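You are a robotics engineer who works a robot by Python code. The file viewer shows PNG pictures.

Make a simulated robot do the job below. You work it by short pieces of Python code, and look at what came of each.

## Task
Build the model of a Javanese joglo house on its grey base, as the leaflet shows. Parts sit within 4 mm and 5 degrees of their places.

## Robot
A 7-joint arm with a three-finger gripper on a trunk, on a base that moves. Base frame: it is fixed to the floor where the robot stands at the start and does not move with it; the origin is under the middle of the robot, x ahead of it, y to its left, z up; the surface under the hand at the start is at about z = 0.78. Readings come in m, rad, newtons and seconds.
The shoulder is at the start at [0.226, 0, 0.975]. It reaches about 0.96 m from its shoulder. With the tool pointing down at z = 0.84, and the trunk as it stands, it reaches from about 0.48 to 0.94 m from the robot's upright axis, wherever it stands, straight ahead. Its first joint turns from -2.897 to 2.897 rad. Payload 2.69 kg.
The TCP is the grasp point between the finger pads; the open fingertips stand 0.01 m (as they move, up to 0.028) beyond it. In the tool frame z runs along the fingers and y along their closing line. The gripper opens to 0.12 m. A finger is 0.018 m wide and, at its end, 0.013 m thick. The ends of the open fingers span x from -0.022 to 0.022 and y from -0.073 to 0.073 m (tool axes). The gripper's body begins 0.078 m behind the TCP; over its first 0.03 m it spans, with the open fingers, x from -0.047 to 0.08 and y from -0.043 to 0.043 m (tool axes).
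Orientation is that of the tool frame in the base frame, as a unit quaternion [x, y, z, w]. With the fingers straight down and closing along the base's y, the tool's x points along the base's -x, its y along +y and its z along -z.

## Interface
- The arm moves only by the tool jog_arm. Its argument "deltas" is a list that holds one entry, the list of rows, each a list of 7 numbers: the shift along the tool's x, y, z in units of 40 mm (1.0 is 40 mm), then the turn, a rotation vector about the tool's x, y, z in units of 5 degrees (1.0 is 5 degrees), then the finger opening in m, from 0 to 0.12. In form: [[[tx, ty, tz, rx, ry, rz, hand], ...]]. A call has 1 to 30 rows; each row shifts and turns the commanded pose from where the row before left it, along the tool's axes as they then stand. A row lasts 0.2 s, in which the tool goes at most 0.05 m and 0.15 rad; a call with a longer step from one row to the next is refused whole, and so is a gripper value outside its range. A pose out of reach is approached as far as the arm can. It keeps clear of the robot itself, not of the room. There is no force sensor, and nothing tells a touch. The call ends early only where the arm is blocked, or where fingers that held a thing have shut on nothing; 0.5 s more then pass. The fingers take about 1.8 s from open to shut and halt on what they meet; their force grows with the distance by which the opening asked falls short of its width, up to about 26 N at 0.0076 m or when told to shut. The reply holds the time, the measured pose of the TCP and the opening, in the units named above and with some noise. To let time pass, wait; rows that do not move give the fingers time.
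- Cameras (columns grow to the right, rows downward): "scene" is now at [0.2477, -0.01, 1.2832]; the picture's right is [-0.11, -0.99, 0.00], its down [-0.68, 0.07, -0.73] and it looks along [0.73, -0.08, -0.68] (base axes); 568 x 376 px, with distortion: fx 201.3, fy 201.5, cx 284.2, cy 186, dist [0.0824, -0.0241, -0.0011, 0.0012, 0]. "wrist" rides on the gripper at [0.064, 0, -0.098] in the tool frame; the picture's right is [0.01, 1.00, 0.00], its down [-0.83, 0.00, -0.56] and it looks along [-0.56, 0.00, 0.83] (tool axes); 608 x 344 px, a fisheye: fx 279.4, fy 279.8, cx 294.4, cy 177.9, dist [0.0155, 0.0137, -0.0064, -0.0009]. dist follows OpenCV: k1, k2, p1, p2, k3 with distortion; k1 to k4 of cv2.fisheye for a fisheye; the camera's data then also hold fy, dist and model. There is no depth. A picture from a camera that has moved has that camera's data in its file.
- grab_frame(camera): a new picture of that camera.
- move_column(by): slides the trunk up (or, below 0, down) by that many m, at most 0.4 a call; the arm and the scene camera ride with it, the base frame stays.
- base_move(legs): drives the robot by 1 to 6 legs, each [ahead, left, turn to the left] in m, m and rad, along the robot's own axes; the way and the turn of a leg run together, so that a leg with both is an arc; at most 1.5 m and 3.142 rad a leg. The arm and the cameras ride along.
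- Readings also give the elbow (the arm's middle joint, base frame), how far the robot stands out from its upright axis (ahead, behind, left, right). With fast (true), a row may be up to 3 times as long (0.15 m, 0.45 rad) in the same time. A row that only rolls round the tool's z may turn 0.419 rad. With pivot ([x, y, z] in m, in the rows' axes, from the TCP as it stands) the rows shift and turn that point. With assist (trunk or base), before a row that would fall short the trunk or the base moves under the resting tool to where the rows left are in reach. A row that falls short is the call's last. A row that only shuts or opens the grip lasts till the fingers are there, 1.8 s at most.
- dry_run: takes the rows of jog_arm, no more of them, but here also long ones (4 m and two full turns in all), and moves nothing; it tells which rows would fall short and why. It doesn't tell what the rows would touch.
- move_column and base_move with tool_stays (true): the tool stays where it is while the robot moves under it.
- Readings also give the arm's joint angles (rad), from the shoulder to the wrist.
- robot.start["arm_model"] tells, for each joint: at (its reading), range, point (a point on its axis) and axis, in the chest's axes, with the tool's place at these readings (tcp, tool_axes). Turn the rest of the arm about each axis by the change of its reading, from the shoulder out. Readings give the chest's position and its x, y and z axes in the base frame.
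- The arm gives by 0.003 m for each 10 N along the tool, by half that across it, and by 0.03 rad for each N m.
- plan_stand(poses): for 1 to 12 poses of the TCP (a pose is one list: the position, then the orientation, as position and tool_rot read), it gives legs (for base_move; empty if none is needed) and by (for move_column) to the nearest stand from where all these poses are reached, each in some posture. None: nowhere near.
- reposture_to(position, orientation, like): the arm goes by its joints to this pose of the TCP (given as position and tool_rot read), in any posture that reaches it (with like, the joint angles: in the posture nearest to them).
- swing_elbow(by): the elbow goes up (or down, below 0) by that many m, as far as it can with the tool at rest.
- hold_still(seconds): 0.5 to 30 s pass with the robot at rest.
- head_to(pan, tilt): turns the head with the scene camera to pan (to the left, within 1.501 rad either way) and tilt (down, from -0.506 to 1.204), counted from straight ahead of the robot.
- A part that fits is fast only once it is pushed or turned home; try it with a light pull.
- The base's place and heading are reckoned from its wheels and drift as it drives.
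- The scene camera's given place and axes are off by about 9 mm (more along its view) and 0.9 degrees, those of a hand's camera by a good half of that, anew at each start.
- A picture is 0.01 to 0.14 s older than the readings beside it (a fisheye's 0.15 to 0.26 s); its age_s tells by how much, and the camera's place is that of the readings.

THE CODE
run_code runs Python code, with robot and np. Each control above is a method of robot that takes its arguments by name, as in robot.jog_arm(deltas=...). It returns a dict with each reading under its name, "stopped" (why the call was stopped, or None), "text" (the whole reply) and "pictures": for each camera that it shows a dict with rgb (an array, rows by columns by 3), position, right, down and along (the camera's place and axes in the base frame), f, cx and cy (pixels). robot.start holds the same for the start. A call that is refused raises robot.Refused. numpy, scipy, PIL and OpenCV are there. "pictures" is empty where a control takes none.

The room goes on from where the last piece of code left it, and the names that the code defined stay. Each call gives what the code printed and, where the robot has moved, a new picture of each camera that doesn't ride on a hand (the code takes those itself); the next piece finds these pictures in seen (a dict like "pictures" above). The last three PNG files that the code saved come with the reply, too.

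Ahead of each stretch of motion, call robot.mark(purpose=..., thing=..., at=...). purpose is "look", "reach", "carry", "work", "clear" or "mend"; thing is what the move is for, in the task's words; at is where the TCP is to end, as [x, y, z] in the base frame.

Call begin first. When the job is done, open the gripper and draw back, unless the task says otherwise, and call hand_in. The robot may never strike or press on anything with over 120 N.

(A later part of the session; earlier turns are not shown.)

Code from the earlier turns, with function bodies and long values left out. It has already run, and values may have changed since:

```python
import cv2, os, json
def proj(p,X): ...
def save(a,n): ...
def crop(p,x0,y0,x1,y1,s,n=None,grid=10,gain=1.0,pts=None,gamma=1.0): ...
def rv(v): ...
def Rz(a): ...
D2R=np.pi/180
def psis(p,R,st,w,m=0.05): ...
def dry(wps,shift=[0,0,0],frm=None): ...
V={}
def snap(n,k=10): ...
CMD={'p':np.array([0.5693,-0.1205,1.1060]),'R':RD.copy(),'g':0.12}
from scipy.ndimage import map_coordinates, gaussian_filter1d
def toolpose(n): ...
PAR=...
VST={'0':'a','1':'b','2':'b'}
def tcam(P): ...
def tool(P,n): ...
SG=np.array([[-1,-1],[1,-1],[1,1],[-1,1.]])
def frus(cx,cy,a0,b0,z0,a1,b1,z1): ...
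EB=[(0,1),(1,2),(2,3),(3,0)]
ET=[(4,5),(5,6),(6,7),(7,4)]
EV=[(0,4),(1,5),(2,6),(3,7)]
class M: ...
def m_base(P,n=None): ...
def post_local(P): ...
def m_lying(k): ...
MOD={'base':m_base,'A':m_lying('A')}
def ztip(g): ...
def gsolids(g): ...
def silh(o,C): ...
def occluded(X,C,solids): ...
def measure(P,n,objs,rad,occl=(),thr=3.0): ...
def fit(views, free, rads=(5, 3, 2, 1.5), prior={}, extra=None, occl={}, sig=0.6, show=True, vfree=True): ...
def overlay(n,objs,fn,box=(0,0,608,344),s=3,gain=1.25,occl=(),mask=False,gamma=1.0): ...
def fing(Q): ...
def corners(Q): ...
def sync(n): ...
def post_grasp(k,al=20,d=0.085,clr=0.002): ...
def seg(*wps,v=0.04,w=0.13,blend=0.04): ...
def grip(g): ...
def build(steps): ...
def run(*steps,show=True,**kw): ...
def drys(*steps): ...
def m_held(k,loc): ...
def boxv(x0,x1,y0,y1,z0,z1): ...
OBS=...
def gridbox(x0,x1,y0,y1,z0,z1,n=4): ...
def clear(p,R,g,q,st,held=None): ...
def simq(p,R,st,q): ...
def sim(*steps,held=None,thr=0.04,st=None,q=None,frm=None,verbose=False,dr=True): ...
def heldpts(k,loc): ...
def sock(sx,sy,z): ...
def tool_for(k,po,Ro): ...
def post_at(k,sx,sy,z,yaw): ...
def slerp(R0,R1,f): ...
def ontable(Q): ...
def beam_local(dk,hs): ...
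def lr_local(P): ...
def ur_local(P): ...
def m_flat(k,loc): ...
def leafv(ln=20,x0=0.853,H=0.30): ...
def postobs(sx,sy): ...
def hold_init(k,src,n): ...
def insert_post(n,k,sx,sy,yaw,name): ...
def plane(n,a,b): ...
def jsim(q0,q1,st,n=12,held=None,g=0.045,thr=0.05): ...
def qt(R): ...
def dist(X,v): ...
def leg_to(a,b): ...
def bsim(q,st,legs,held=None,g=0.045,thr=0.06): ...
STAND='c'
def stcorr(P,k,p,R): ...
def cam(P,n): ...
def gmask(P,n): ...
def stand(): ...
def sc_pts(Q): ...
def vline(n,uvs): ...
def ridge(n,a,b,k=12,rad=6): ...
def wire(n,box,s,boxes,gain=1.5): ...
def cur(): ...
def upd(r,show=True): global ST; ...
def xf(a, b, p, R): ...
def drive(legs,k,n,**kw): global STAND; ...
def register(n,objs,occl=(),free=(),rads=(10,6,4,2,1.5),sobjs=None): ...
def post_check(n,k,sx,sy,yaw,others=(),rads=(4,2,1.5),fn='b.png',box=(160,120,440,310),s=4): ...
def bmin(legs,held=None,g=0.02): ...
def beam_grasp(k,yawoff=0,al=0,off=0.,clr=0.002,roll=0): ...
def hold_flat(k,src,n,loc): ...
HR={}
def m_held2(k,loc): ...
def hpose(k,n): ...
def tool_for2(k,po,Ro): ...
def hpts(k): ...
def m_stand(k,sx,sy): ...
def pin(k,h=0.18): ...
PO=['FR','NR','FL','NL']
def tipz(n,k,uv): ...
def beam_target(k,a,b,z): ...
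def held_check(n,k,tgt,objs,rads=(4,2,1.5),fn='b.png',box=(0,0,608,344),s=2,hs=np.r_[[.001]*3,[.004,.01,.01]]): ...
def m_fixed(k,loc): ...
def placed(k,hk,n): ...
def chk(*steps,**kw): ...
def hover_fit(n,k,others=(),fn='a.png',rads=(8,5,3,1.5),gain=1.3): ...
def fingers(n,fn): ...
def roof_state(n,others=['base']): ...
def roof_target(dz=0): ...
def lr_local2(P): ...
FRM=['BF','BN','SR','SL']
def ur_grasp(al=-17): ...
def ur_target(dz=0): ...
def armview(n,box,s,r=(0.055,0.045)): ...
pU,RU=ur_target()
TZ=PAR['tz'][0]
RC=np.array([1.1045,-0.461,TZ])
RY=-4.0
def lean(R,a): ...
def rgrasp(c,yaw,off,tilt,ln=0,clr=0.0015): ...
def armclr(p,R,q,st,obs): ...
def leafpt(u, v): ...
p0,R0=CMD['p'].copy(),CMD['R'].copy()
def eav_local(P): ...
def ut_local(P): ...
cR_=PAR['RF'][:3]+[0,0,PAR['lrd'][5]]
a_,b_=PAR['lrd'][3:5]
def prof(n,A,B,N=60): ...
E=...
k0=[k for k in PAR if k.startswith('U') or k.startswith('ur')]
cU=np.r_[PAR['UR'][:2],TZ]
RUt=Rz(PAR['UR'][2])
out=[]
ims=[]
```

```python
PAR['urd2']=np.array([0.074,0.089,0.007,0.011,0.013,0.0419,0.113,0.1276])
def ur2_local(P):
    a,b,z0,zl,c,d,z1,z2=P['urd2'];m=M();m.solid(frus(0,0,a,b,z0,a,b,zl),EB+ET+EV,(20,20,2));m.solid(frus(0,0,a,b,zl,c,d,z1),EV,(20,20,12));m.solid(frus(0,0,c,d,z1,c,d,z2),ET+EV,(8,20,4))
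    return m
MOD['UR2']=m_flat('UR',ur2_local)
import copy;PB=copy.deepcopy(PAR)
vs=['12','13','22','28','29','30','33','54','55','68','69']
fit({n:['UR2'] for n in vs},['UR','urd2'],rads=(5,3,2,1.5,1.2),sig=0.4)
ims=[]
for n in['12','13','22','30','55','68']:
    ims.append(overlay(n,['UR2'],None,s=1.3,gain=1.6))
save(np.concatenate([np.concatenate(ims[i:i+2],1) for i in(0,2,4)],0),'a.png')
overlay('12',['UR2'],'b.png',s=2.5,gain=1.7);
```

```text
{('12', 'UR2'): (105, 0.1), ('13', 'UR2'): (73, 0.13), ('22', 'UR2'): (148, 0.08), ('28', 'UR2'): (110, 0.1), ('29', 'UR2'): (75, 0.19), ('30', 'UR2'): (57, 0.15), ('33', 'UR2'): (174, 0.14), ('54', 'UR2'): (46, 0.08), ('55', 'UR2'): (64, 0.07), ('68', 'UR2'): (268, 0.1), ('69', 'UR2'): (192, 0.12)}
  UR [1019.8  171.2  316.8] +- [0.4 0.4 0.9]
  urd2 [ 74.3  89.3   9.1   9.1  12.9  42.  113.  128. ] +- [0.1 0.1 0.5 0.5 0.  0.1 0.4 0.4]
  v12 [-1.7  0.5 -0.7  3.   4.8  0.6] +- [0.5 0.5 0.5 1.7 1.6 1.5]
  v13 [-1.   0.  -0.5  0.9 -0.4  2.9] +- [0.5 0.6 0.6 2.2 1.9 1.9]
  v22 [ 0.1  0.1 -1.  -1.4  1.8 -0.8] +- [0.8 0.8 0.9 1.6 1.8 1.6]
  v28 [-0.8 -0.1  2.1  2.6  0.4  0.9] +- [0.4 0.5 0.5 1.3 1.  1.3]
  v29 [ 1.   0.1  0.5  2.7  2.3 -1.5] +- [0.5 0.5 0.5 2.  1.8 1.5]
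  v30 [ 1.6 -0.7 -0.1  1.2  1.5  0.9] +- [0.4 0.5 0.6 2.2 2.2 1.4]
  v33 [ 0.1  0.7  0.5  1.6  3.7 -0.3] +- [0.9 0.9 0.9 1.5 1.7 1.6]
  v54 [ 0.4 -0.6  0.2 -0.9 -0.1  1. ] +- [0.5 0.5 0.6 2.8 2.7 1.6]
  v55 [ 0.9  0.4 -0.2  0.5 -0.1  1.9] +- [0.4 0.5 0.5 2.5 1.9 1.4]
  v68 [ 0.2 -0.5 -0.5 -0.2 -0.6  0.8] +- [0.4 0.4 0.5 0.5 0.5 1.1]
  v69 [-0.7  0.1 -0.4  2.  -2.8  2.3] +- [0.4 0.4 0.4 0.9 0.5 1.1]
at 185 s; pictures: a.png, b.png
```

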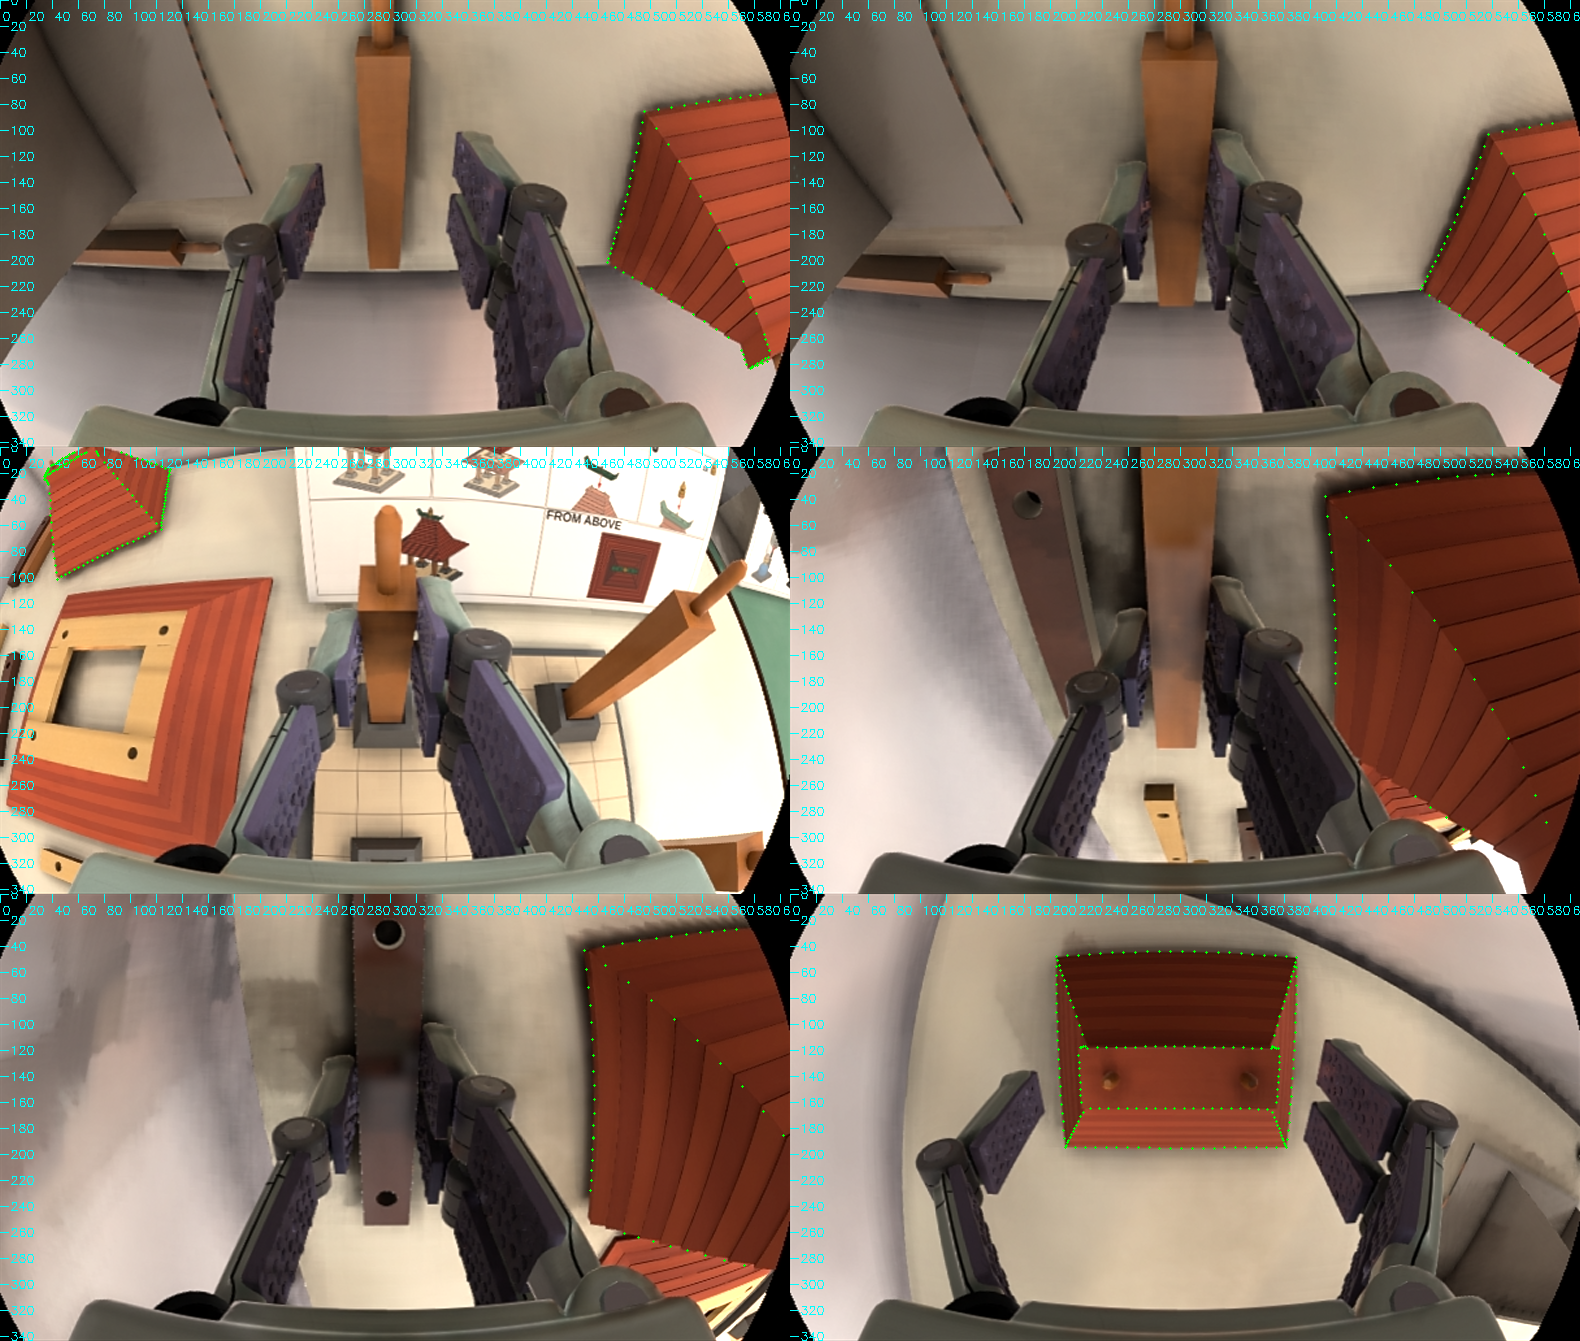

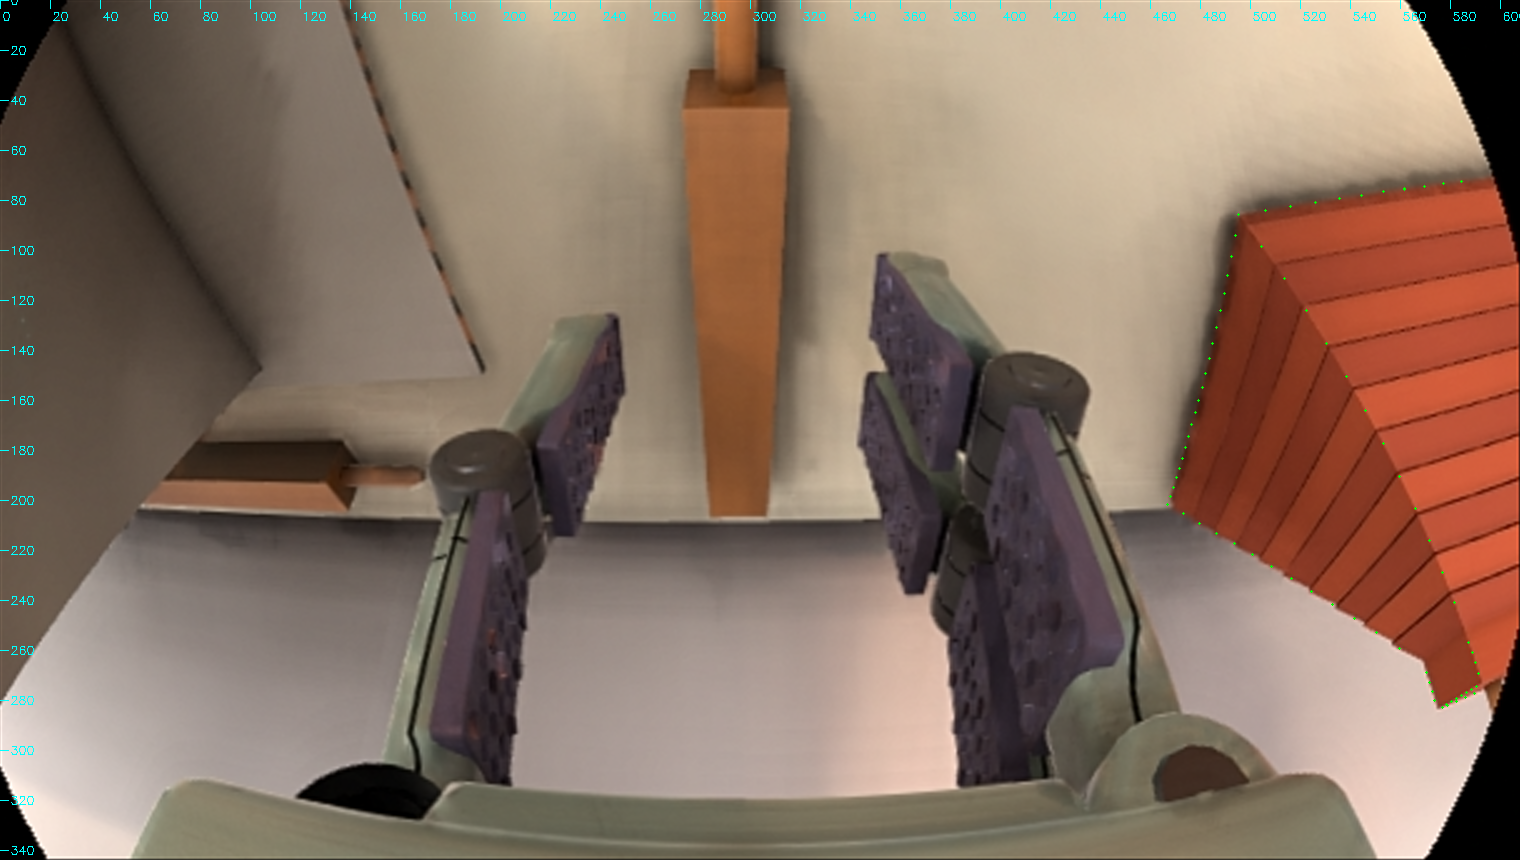

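```python
PAR.update(copy.deepcopy(PB))
PAR['urd3']=np.array([0.0735,0.0885,0.008,0.0735,0.0885,0.012,0.013,0.0419,0.113,0.1276,0.073,0.088,0.013,0.042])
def ur3_local(P,side):
    a,b,z0,at,bt,zl,c,d,z1,z2,ah,bh,ch,dh=P['urd3'];m=M()
    o=np.c_[SG*[a,b],[z0]*4] if side else np.c_[SG*[at,bt],[zl]*4]
    for i,j in EB: m.line(o[i],o[j],30)
    m.solid(frus(0,0,a-.0003,b-.0003,z0,a-.0003,b-.0003,.012),[],(1,1,1))
    m.solid(frus(0,0,ah,bh,0.012,ch,dh,.113),EV,(20,20,12));m.solid(frus(0,0,c,d,z1,c,d,z2),ET+EV,(8,20,4))
    return m
MOD['UR3']=lambda P,n: ur3_local(P,n not in('68','69')).out(np.r_[P['UR'][:2],P['tz']],Rz(P['UR'][2]))
vs=['2','8','12','13','21','22','24','28','29','30','32','33','54','55','68','69']
fit({n:['UR3'] for n in vs},['UR','urd3'],rads=(4,3,2,1.5,1.2),sig=0.4,prior={'urd3':(PAR['urd3'].copy(),np.full(14,.004))})
```

```text
{('2', 'UR3'): (53, 0.16), ('8', 'UR3'): (38, 0.19), ('12', 'UR3'): (89, 0.11), ('13', 'UR3'): (58, 0.08), ('21', 'UR3'): (153, 0.09), ('22', 'UR3'): (126, 0.08), ('24', 'UR3'): (123, 0.06), ('28', 'UR3'): (61, 0.09), ('29', 'UR3'): (64, 0.11), ('30', 'UR3'): (48, 0.12), ('32', 'UR3'): (148, 0.09), ('33', 'UR3'): (150, 0.1), ('54', 'UR3'): (34, 0.07), ('55', 'UR3'): (55, 0.09), ('68', 'UR3'): (222, 0.09), ('69', 'UR3'): (161, 0.1)}
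  UR [1020.1  171.8  316.8] +- [0.4 0.4 0.9]
  urd3 [ 72.9  88.2   7.8  73.1  88.   13.1  12.9  41.9 113.  128.1  72.8  88.   13.1  42.1] +- [0.2 0.2 0.4 0.5 0.6 1.6 0.  0.1 4.  0.4 0.3 0.2 0.2 0.2]
  v2 [ 0.3  0.5  2.4  8.4 -2.3 -1.4] +- [1.1 1.1 1.  2.  2.4 1.6]
  v8 [ 0.1 -0.1 -0.4 -0.5  0.9 -0.4] +- [1.  1.1 1.  1.9 2.5 1.8]
  v12 [-1.4  1.3 -0.5  2.9  3.8  0.1] +- [0.4 0.4 0.5 1.8 1.7 1.5]
  v13 [-0.8  0.4 -0.3  0.1 -1.1  2.2] +- [0.4 0.5 0.6 2.2 2.  2. ]
  v21 [-0.7 -1.2  0.3  0.7 -0.7 -0.4] +- [0.8 0.7 0.9 1.6 1.8 1.6]
  v22 [ 0.1  0.4 -1.  -1.5  1.  -0.6] +- [0.8 0.7 0.9 1.6 1.8 1.6]
  v24 [ 0.9 -0.1 -0.6  0.   0.9 -0.9] +- [0.8 0.7 0.9 1.7 1.8 1.6]
  v28 [-0.3 -0.4  1.2  1.4  0.8  1.1] +- [0.4 0.5 0.4 1.4 2.1 1.8]
  v29 [ 0.7 -0.2  0.4  1.5  1.7 -0.2] +- [0.4 0.4 0.4 2.  1.8 1.5]
  v30 [ 1.6 -0.9  0.2 -0.2  1.6  0.3] +- [0.4 0.4 0.5 2.2 2.2 1.4]
  v32 [-0.3 -0.4 -0.6  0.4  1.3 -1. ] +- [0.8 0.8 0.9 1.6 1.7 1.6]
  v33 [-0.7  0.4 -0.3  1.6  1.8  0.4] +- [0.8 0.8 0.9 1.6 1.7 1.6]
  v54 [-0.1 -1.   0.  -0.1  0.7  0.4] +- [0.5 0.5 0.6 2.8 2.9 1.7]
  v55 [ 0.3  0.4 -0.1 -0.9 -0.9  1.9] +- [0.4 0.5 0.5 2.6 2.  1.5]
  v68 [ 0.6  0.2 -0.7 -1.2  1.4  0.9] +- [0.4 0.4 0.5 0.7 1.1 1.1]
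  v69 [-0.3  0.8 -0.3  1.1 -0.2  2.3] +- [0.4 0.4 0.4 1.1 1.3 1.1]
at 185 s; pictures: none, as the robot has not moved
```

```python
PAR['urd']=np.array([0.0729,0.088,0.012,0.013,0.042,0.113,0.128,0.028,0.012,0.003])
pU=PAR['RF'][:3]+[0,0,0.032]
fit({'73':['EAV','UP']},['UP'],rads=(2.5,1.5,1.2),sig=0.3,prior={'UP':(np.r_[pU,0,0,0],np.r_[.002,.002,.002,.005,.005,.02])})
print((PAR['UP'][:3]-pU)*1000)
UPo=MOD['UP'](PAR);OBS['UP']=UPo['S'][0];OBS['UPb']=np.r_[UPo['S'][1],[PAR['UP'][:3]+[0,s*.031,.140] for s in(-1,1)]]
# floor mosaic
xs,ys=np.meshgrid(np.linspace(0.8,-0.3,330),np.linspace(0,-1.3,390),indexing='ij');G=np.c_[xs.ravel(),ys.ravel(),0*xs.ravel()]
sc=[]
for n in V:
    try: c=cam(PAR,n)
    except: continue
    X=G[::97];X=X[(X[:,0]<0.5)&(X[:,1]<-0.5)&(X[:,1]>-1.0)];cc=(X-c['position'])@c['R'];u=proj(c,X);H,W=c['rgb'].shape[:2]
    ok=(cc[:,2]>0.5*np.hypot(cc[:,0],cc[:,1]))&(u[:,0]>0)&(u[:,0]<W-1)&(u[:,1]>0)&(u[:,1]<H-1)
    if not ok.any(): continue
    m=gmask(PAR,n);X=X[ok];u=u[ok].astype(int);ok=(m[u[:,1],u[:,0]]==0)&~occluded(X,c['position'],[boxv(.535,1.137,-2,.4,.75,.778)]);sc.append((int(ok.sum()),n))
sc.sort(reverse=True);print(sc[:12])
ims=[]
for _,n in [s for s in sc if s[1]!='s74'][:8]:
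    c=cam(PAR,n);u=proj(c,G).reshape(330,390,2).astype(np.float32);cc=((G-c['position'])@c['R']).reshape(330,390,3);u[cc[...,2]<0.45*np.hypot(cc[...,0],cc[...,1])]=-9
    a=cv2.remap(c['rgb'].astype(np.float32),u[...,0],u[...,1],cv2.INTER_LINEAR).clip(0,255).astype(np.uint8).copy();cv2.circle(a,(180,174),92,(0,255,0),1);cv2.putText(a,n,(5,20),0,0.7,(255,0,0),2);ims.append(a)
save(np.concatenate([np.concatenate(ims[i:i+4],1) for i in(0,4)],0),'a.png')
```

```text
{('73', 'EAV'): (88, 0.05), ('73', 'UP'): (71, 0.12)}
  UP [ 681.2 -290.3  987.     0.1   -2.2    1. ] +- [0.4 0.5 0.4 3.4 2.4 4.9]
  v73 [ 1.2 -0.6  0.4  0.5 -0.   3.8] +- [0.4 0.5 0.2 1.8 1.4 0.7]
[ 0.6114 -0.048   2.5256]
[(280, '38'), (278, '45'), (265, '46'), (249, '47'), (238, 's74'), (200, '39'), (179, '36'), (178, '42'), (178, '37'), (177, '16'), (172, '40'), (165, '72')]
at 185 s; pictures: a.png
```

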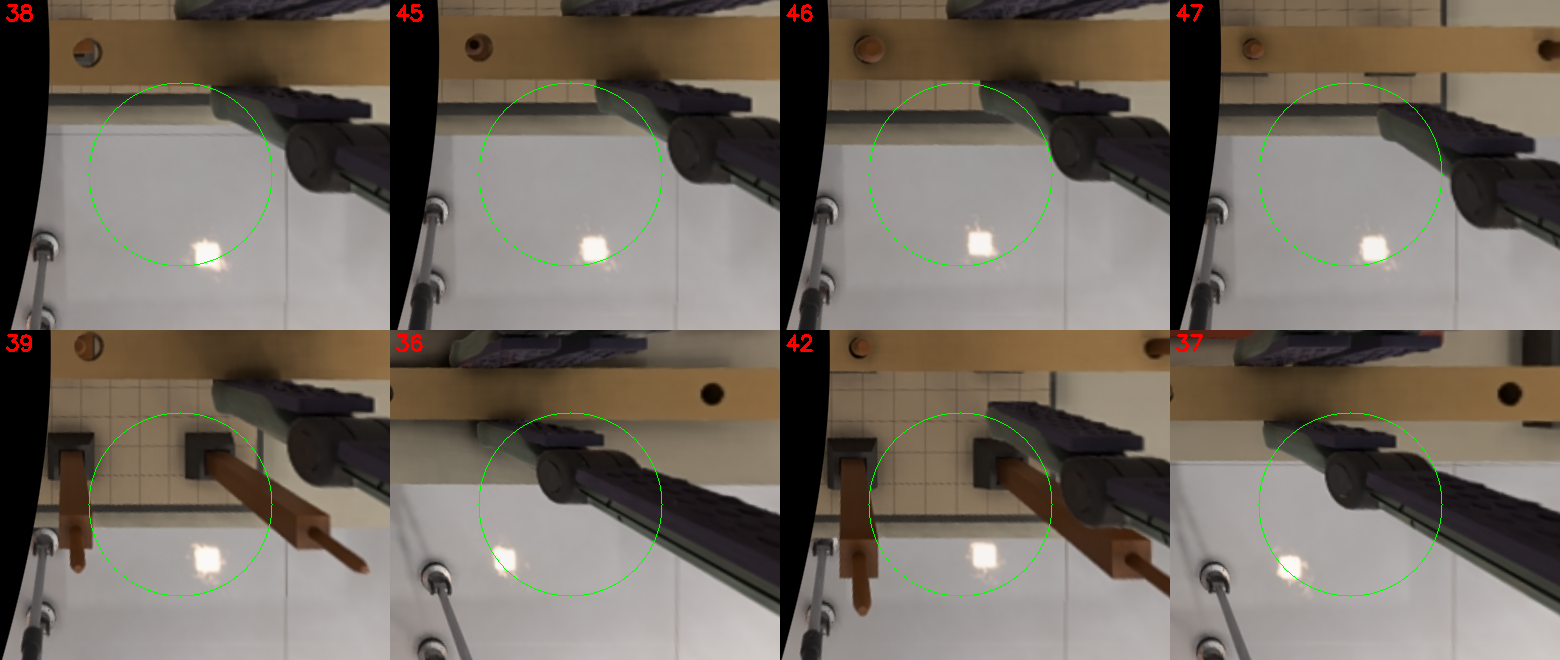

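```python
for k,v in PAR.items():
    if not (k[0]=='v' or k.startswith('st')): print(k,(np.array(v)*1000).round(1))
for k in ['base']+list(PO)+list(FRM)+['RF']:
    S_=MOD[k](PAR)['S'];print(k,sorted(set(((np.concatenate(S_)[:,2]-TZ)*1000).round(0))))
ims=[crop(V[n],150,20,450,320,2.6,gain=1.3,grid=20) for n in['71','72']];save(np.concatenate(ims,1),'a.png')
```

```text
ct [-1.4 -1.4 -1.4]
cr [4.8 2.6 0.4]
k [-0.  -5.6  2.  -0.8]
tz [778.8]
base [ 681.2 -290.2    1.5]
bd [120.1 134.9  13.1 104.9 120.1  27.7  55.   70.   23.9  17.   49.7  30. ]
pd [ 10.  148.1  34.    3.9]
A [ 774.1 -505.  2990.3]
zt [28.]
A2 [ 720.3 -549.4 2970. ]
hA [-79.3  -0.3  55.    1.2 347.3   3. ]
lbd [100.   11.   14.    4.7]
sbd [73.7 11.  14.   4.7]
lrd [135.8 150.7   4.9  74.8  89.9  39.8  40.1  55.    4.7]
urd [ 72.9  88.   12.   13.   42.  113.  128.   28.   12.    3. ]
B [1102.3  -69.6 3119.2]
C [938.6 327.7 -12.7]
L1 [ 581.6   12.3 1569.2]
L2 [755.8 333.6  67.8]
S1 [733.9 253.5 181.8]
S2 [1006.4  348.    -6.5]
LR [752.4  41.2 -37.1]
UR [1020.1  171.8  316.8]
B0 [1100.   -69.1 3114.6]
B1 [1102.3  -69.4 3115.3]
hB [-84.3  -0.1  58.    3.7 352.   -0.3]
pz [29.6]
D [1089.2 -369.7 1572.9]
sc [  4.5  17.   -2.1  -0.6 -21.   -1.3]
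D0 [1092.3 -368.2 1579.3]
D1 [1089.5 -370.5 1568.7]
hD [-102.9    0.2  100.4    0.4  575.6   -2.5]
C0 [937.6 326.9 -17.5]
C1 [937.7 327.  -14.2]
hC [-66.2  -0.4  42.9   3.7 239.8   2.3]
pFR [-0.1  0.  -0.  -0.  -0.9  0. ]
pNR [ 0.  -0.2 -0.   1.5 -1.7  1.2]
pFL [-0.1 -0.1 -0.   1.2 -2.2  0. ]
pNL [ 0.5  0.5  0.  -0.5 -1.8  2.9]
hL1 [-14.7  -0.1  29.8  -0.4   6.9  -0.4]
BF [ 735.1 -289.4  956.6    1.1   -4.2    3.3]
hL2 [-15.4  -0.1  30.3  -0.9  -2.4  -0.4]
BN [ 626.  -289.7  956.4   -1.5    2.1    2. ]
hS1 [-0.1 -0.2 30.2  0.2 -0.8  0.4]
SR [ 680.3 -360.   970.6    2.7   -0.6   -1.1]
hS2 [-0.  -0.3 31.9 -0.1 -1.7 -1. ]
SL [ 681.5 -220.2  970.2   -0.     2.3    0.3]
hLR [ 0.7  1.  28.6  7.3  4.5 -2.4]
RF [ 680.6 -290.3  952.5    0.7   -1.9    3.7]
hUR [-37.3  -0.8 136.7   1.3  -3.7  -0.1]
UP [ 681.2 -290.3  987.     0.1   -2.2    1. ]
urd2 [ 74.   89.    7.   11.   13.   41.9 113.  127.6]
urd3 [ 72.9  88.2   7.8  73.1  88.   13.1  12.9  41.9 113.  128.1  72.8  88.   13.1  42.1]
base [np.float64(0.0), np.float64(13.0), np.float64(28.0), np.float64(50.0)]
FR [np.float64(30.0), np.float64(178.0), np.float64(212.0)]
NR [np.float64(30.0), np.float64(178.0), np.float64(212.0)]
FL [np.float64(30.0), np.float64(178.0), np.float64(212.0)]
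NL [np.float64(30.0), np.float64(178.0), np.float64(212.0)]
BF [np.float64(178.0), np.float64(192.0)]
BN [np.float64(177.0), np.float64(178.0), np.float64(191.0), np.float64(192.0)]
SR [np.float64(192.0), np.float64(206.0)]
SL [np.float64(191.0), np.float64(192.0), np.float64(205.0), np.float64(206.0)]
RF [np.float64(173.0), np.float64(174.0), np.float64(178.0), np.float64(179.0), np.float64(205.0), np.float64(208.0), np.float64(209.0), np.float64(213.0), np.float64(214.0)]
at 185 s; pictures: a.png
```

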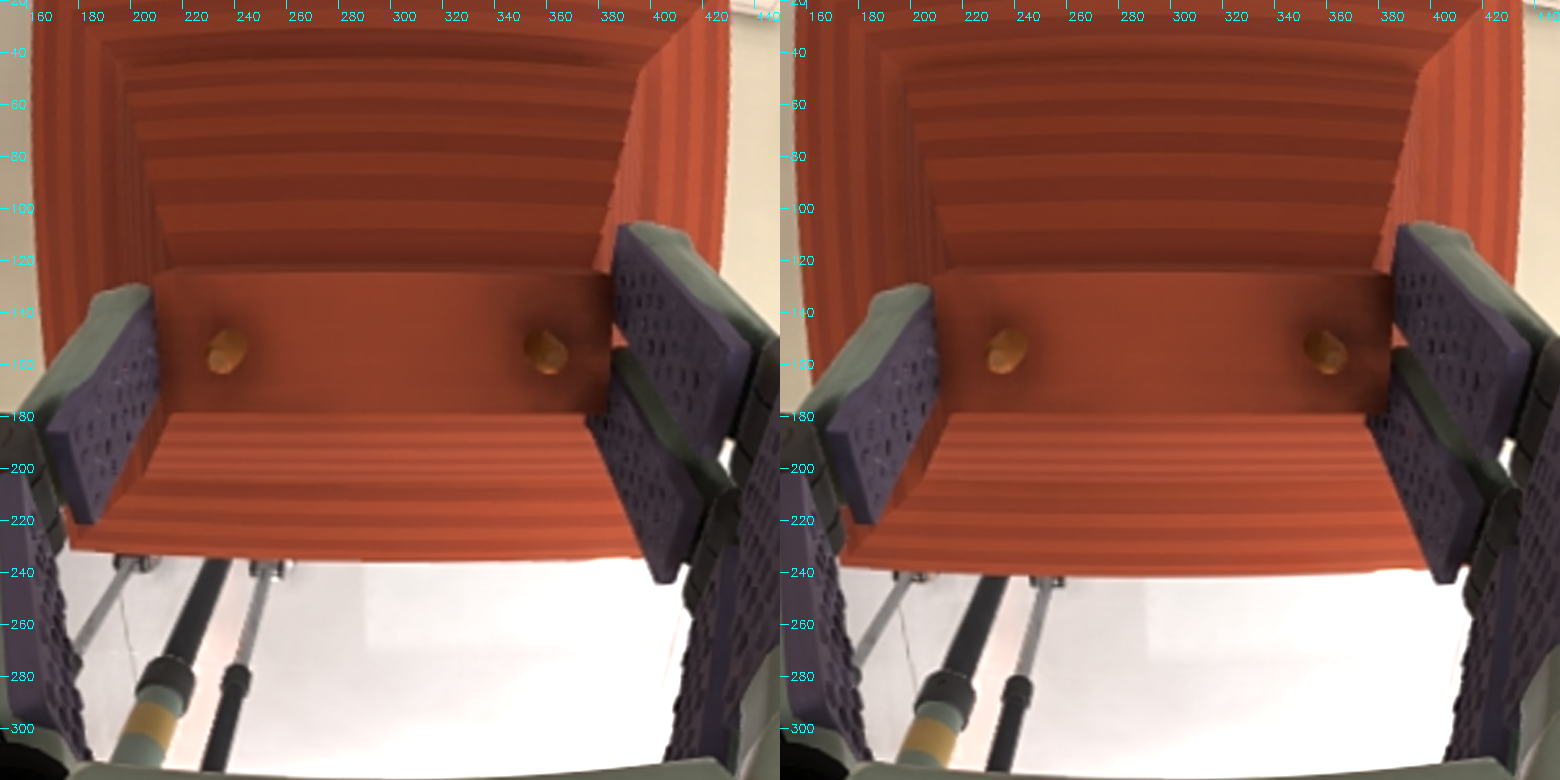

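```python
sync('73')
stB=[0.19,-0.27,0,1.034];stC=[0.22,-0.62,0,1.034]
l1=leg_to(stand(),stB);assert bmin([l1],g=0.085)>0.02
pg,Rg=rgrasp(RC,RY,-0.042,23,3)
robot.mark(purpose='reach',thing='ridge',at=pg.tolist())
upd(robot.head_to(pan=-0.11,tilt=0.75))
drive([l1],'i','75')
crop(V['75'],0,0,608,344,2.4,'a.png',grid=40,gain=1.3);
overlay('s75',['EAV','UP','base'],'b.png',box=(0,0,568,376),s=2.5,occl=['RF']);
```

```text
[(('fing', 'UPb'), 40), (('fing', 'UP'), 51), (('upper', 'RF'), 69), (('body', 'UPb'), 82)]
stopped None | t 187.0 p [ 0.7498 -0.3296  1.1641] g 0.0848 q [ 1.658  1.881 -0.972  1.353 -1.133  1.862 -0.473] psi 106 elbow [0.3884, -0.2991, 1.1608] stand [ 0.164   0.0472 -0.004   1.0342]
stopped None | t 190.2 p [ 0.7714 -0.6444  1.1637] g 0.0848 q [ 1.658  1.881 -0.972  1.353 -1.133  1.862 -0.473] psi 106 elbow [0.4041, -0.6101, 1.1614] stand [ 0.1872 -0.2666 -0.0074  1.0341]
at 190 s; pictures: scene, a.png, b.png
```

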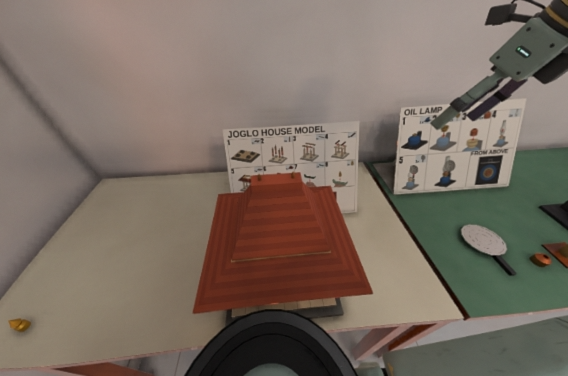

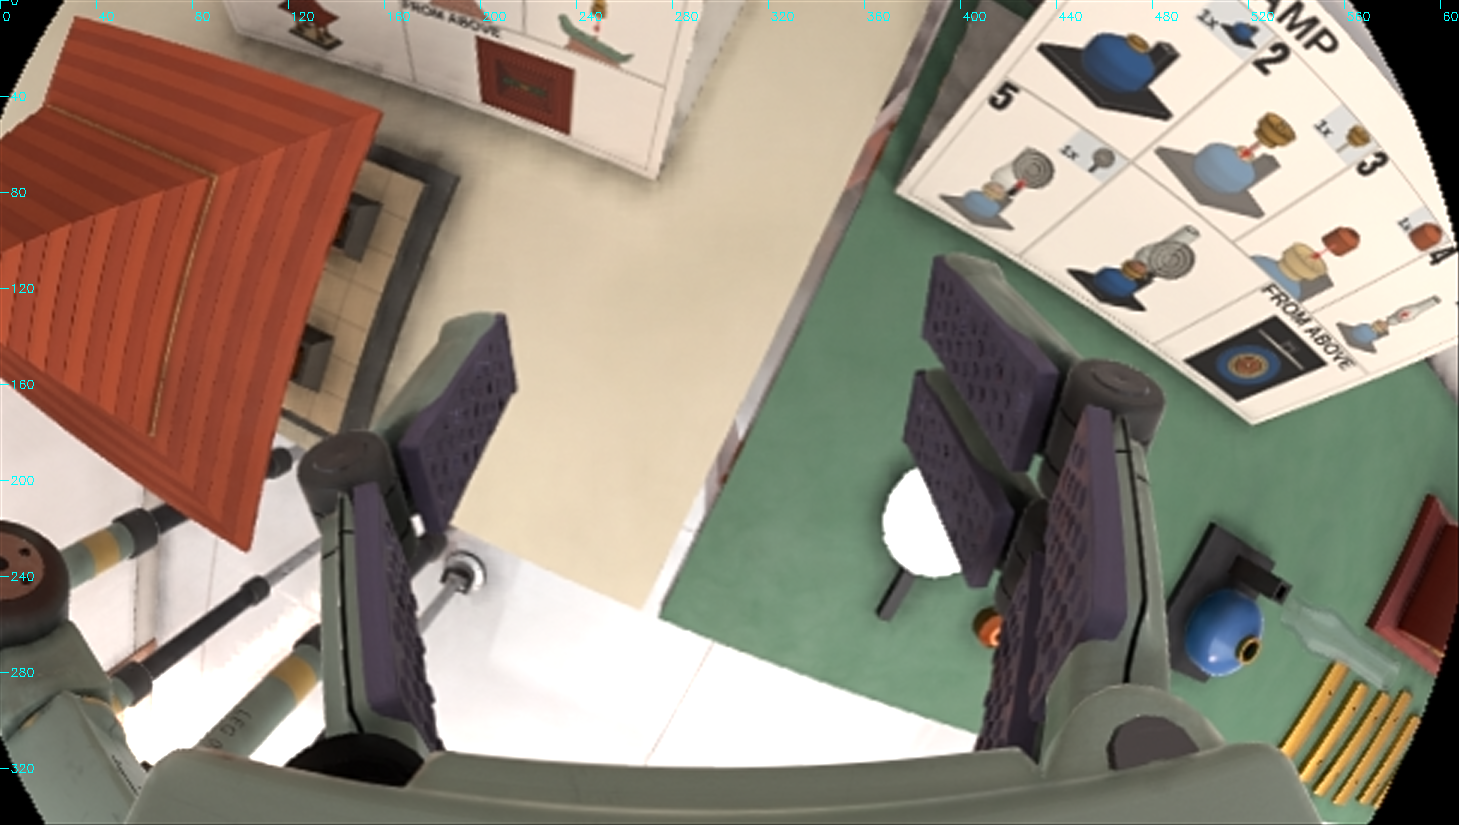

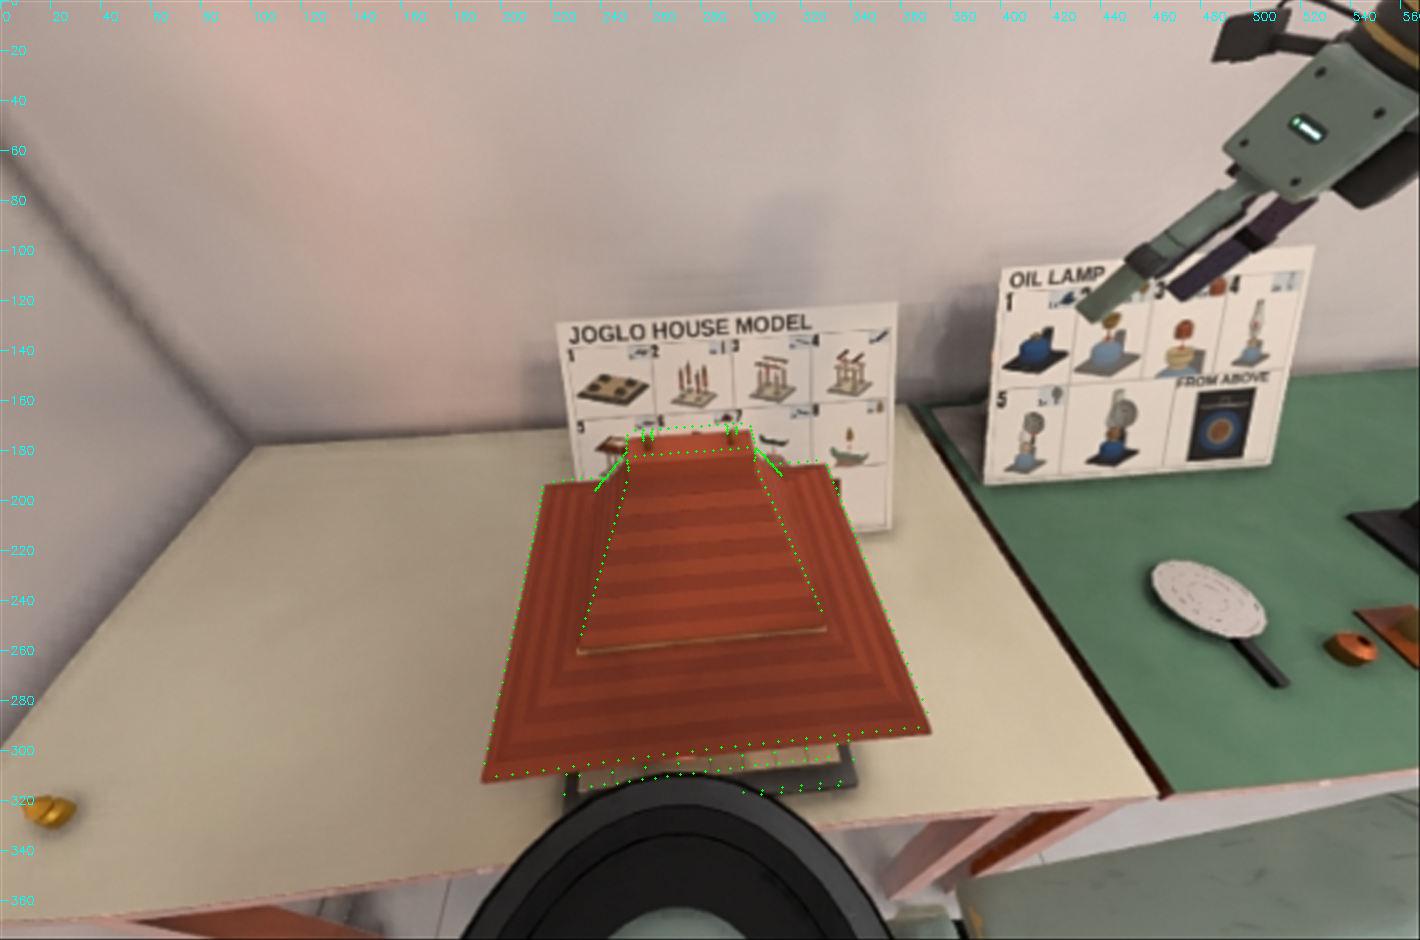

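```python
register('75',['EAV','base'],occl=['RF','UP']+list(PO))
print(stand())
fit({'73':['EAV','UP'],'75':['EAV','UP','base']},['UP','sti'],rads=(2,1.5,1.2),sig=0.3,prior={'UP':(np.r_[pU,0,0,0],np.r_[.002,.002,.002,.005,.005,.02])},occl={'75':['RF']+list(PO)})
for n,k in[('75','back'),('75','right'),('s75','front')]:
    s,pr,kz,ko=prof(n,cR_+E[k][0],cR_+E[k][1]);r0=np.r_[pr[:6],pr[-6:]];ratio=(r0[:,1]/r0[:,0]).mean();y=pr[:,1]-ratio*pr[:,0]
    print(n,k,'px/mm up %.2f out %.2f'%(kz,ko),'ratio %.2f'%ratio,'integral %.1f'%(y.sum()*.25),'peak at',s[y.argmax()],pr[y.argmax()],r0.mean(0))
X=np.array([cR_+[.075,-.09,0],cR_+[.073,-.088,0.004],cR_+[-.075,-.09,0],cR_+[-.073,-.088,0.004]])
save(np.concatenate([crop(V['75'],70,55,110,95,18,gain=1.5,pts=proj(cam(PAR,'75'),X)),crop(V['75'],45,160,85,200,18,gain=1.5,pts=proj(cam(PAR,'75'),X))],1),'a.png')
```

```text
{('75', 'EAV'): (91, 0.12), ('75', 'base'): (118, 0.12)}
  sti [ 6.3 10.8 26.2] +- [1.6 1.2 3. ]
  v75 [ 0.1  0.   2.8 -7.9  3.5  0. ] +- [1.2 1.2 0.3 0.7 1.  2.9]
[np.float64(0.19138471581804703), np.float64(-0.26963394095600207), np.float64(0.0003197884382669324), np.float64(1.0341)]
{('73', 'EAV'): (88, 0.06), ('73', 'UP'): (69, 0.13), ('75', 'EAV'): (90, 0.12), ('75', 'UP'): (37, 0.13), ('75', 'base'): (117, 0.12)}
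  UP [ 681.1 -290.8  987.4   -4.3    1.7    8. ] +- [0.2 0.3 0.2 1.6 1.7 2.2]
  sti [ 6.1 10.6 25.8] +- [1.6 1.2 3.1]
  v73 [ 1.5 -0.5  0.3  0.2  1.1  4. ] +- [0.3 0.5 0.2 1.7 1.2 0.6]
  v75 [-0.   0.   3.  -7.7  2.5 -0. ] +- [1.2 1.2 0.3 0.7 0.8 3. ]
75 back px/mm up -0.10 out 0.73 ratio 0.44 integral 26.1 peak at -0.25 [93.3991 53.2612 35.0825] [100.5024  44.4117  29.0184]
75 right px/mm up -0.48 out 0.55 ratio 0.46 integral 38.9 peak at -1.75 [118.5209  72.147   50.5916] [115.7906  52.9483  35.3264]
s75 front px/mm up 0.28 out -0.53 ratio 0.45 integral 36.6 peak at 0.75 [103.4055  61.5477  41.204 ] [105.0353  46.7156  30.472 ]
at 190 s; pictures: a.png
```

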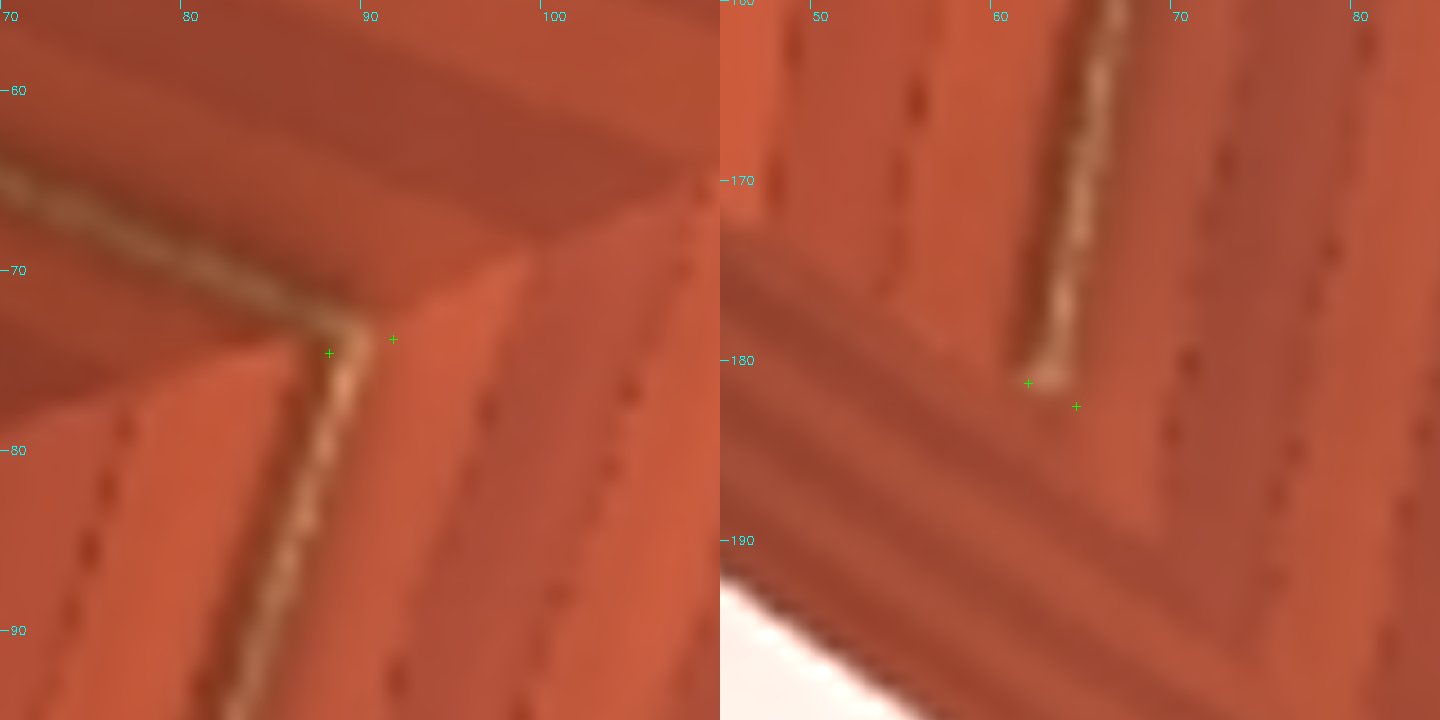

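```python
def eav_mod(P,n):
    a,b,z0=P['lrd'][:3];m=M();C=cam(PAR,n)['position']-P['RF'][:3]
    for i,j in EB:
        nn=(SG[i]+SG[j])/2;outside=C[:2]@nn-np.abs(nn)@[a,b]>0.12*C[2]
        o=np.c_[SG*[a-.0005,b-.0005],[0.0005]*4] if outside else np.c_[SG*[a,b],[z0]*4];m.line(o[i],o[j],30)
    return m.out(P['RF'][:3],rv(P['RF'][3:])@HR['RF'])
MOD['EAV']=eav_mod
fit({'73':['EAV','UP'],'75':['EAV','UP','base']},['UP','sti'],rads=(3,2,1.5,1.2),sig=0.3,prior={'UP':(np.r_[pU,0,0,0],np.r_[.002,.002,.002,.005,.005,.02])},occl={'75':['RF']+list(PO)})
sync('75')
l2=leg_to(stand(),stC);print(l2,psis(CMD['p'],CMD['R'],stC,1))
drive([l2],'j','76',tool_stays=True)
register('76',['EAV','base','UP'],occl=['RF']+list(PO));print(stand())
overlay('76',['EAV','UP','base'],'a.png',s=2.4,occl=['RF']+list(PO))
crop(V['s76'],0,0,568,376,2.5,'b.png',grid=40);
```

```text
{('73', 'EAV'): (88, 0.06), ('73', 'UP'): (68, 0.15), ('75', 'EAV'): (62, 0.07), ('75', 'UP'): (37, 0.09), ('75', 'base'): (117, 0.14)}
  UP [ 680.8 -290.4  986.5    0.9    0.6    2.9] +- [0.2 0.3 0.3 1.7 1.7 2.4]
  sti [ 6.3  7.7 25. ] +- [1.6 1.3 3.1]
  v73 [ 1.5 -0.7  0.2  1.2  1.2  4. ] +- [0.3 0.5 0.2 1.7 1.1 0.6]
  v75 [ 0.   0.  -0.2  1.3  2.9 -0. ] +- [1.2 1.2 0.5 1.4 0.8 3. ]
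[0.028757129848031596, -0.3478858555504147, 0.0008676922959222833] [[-80, -80], [80, 110]]
stopped None | t 194.6 p [ 0.7771 -0.6454  1.1637] g 0.0848 q [ 1.705  1.925 -0.838  1.854 -0.955  1.714  0.024] psi 98 elbow [0.397, -0.7895, 1.1825] stand [ 0.2075 -0.4592 -0.0021  1.0339]
{('76', 'EAV'): (62, 0.06), ('76', 'base'): (112, 0.12), ('76', 'UP'): (34, 0.22)}
  stj [ 6.   8.6 26.4] +- [1.6 1.3 3. ]
  v76 [-0.   0.  -0.3  0.5  3.4  0. ] +- [1.2 1.2 0.4 1.  0.7 2.9]
[np.float64(0.20745287980767252), np.float64(-0.4589172914528965), np.float64(-0.0007516239511749103), np.float64(1.0339)]
at 195 s; pictures: scene, a.png, b.png
```

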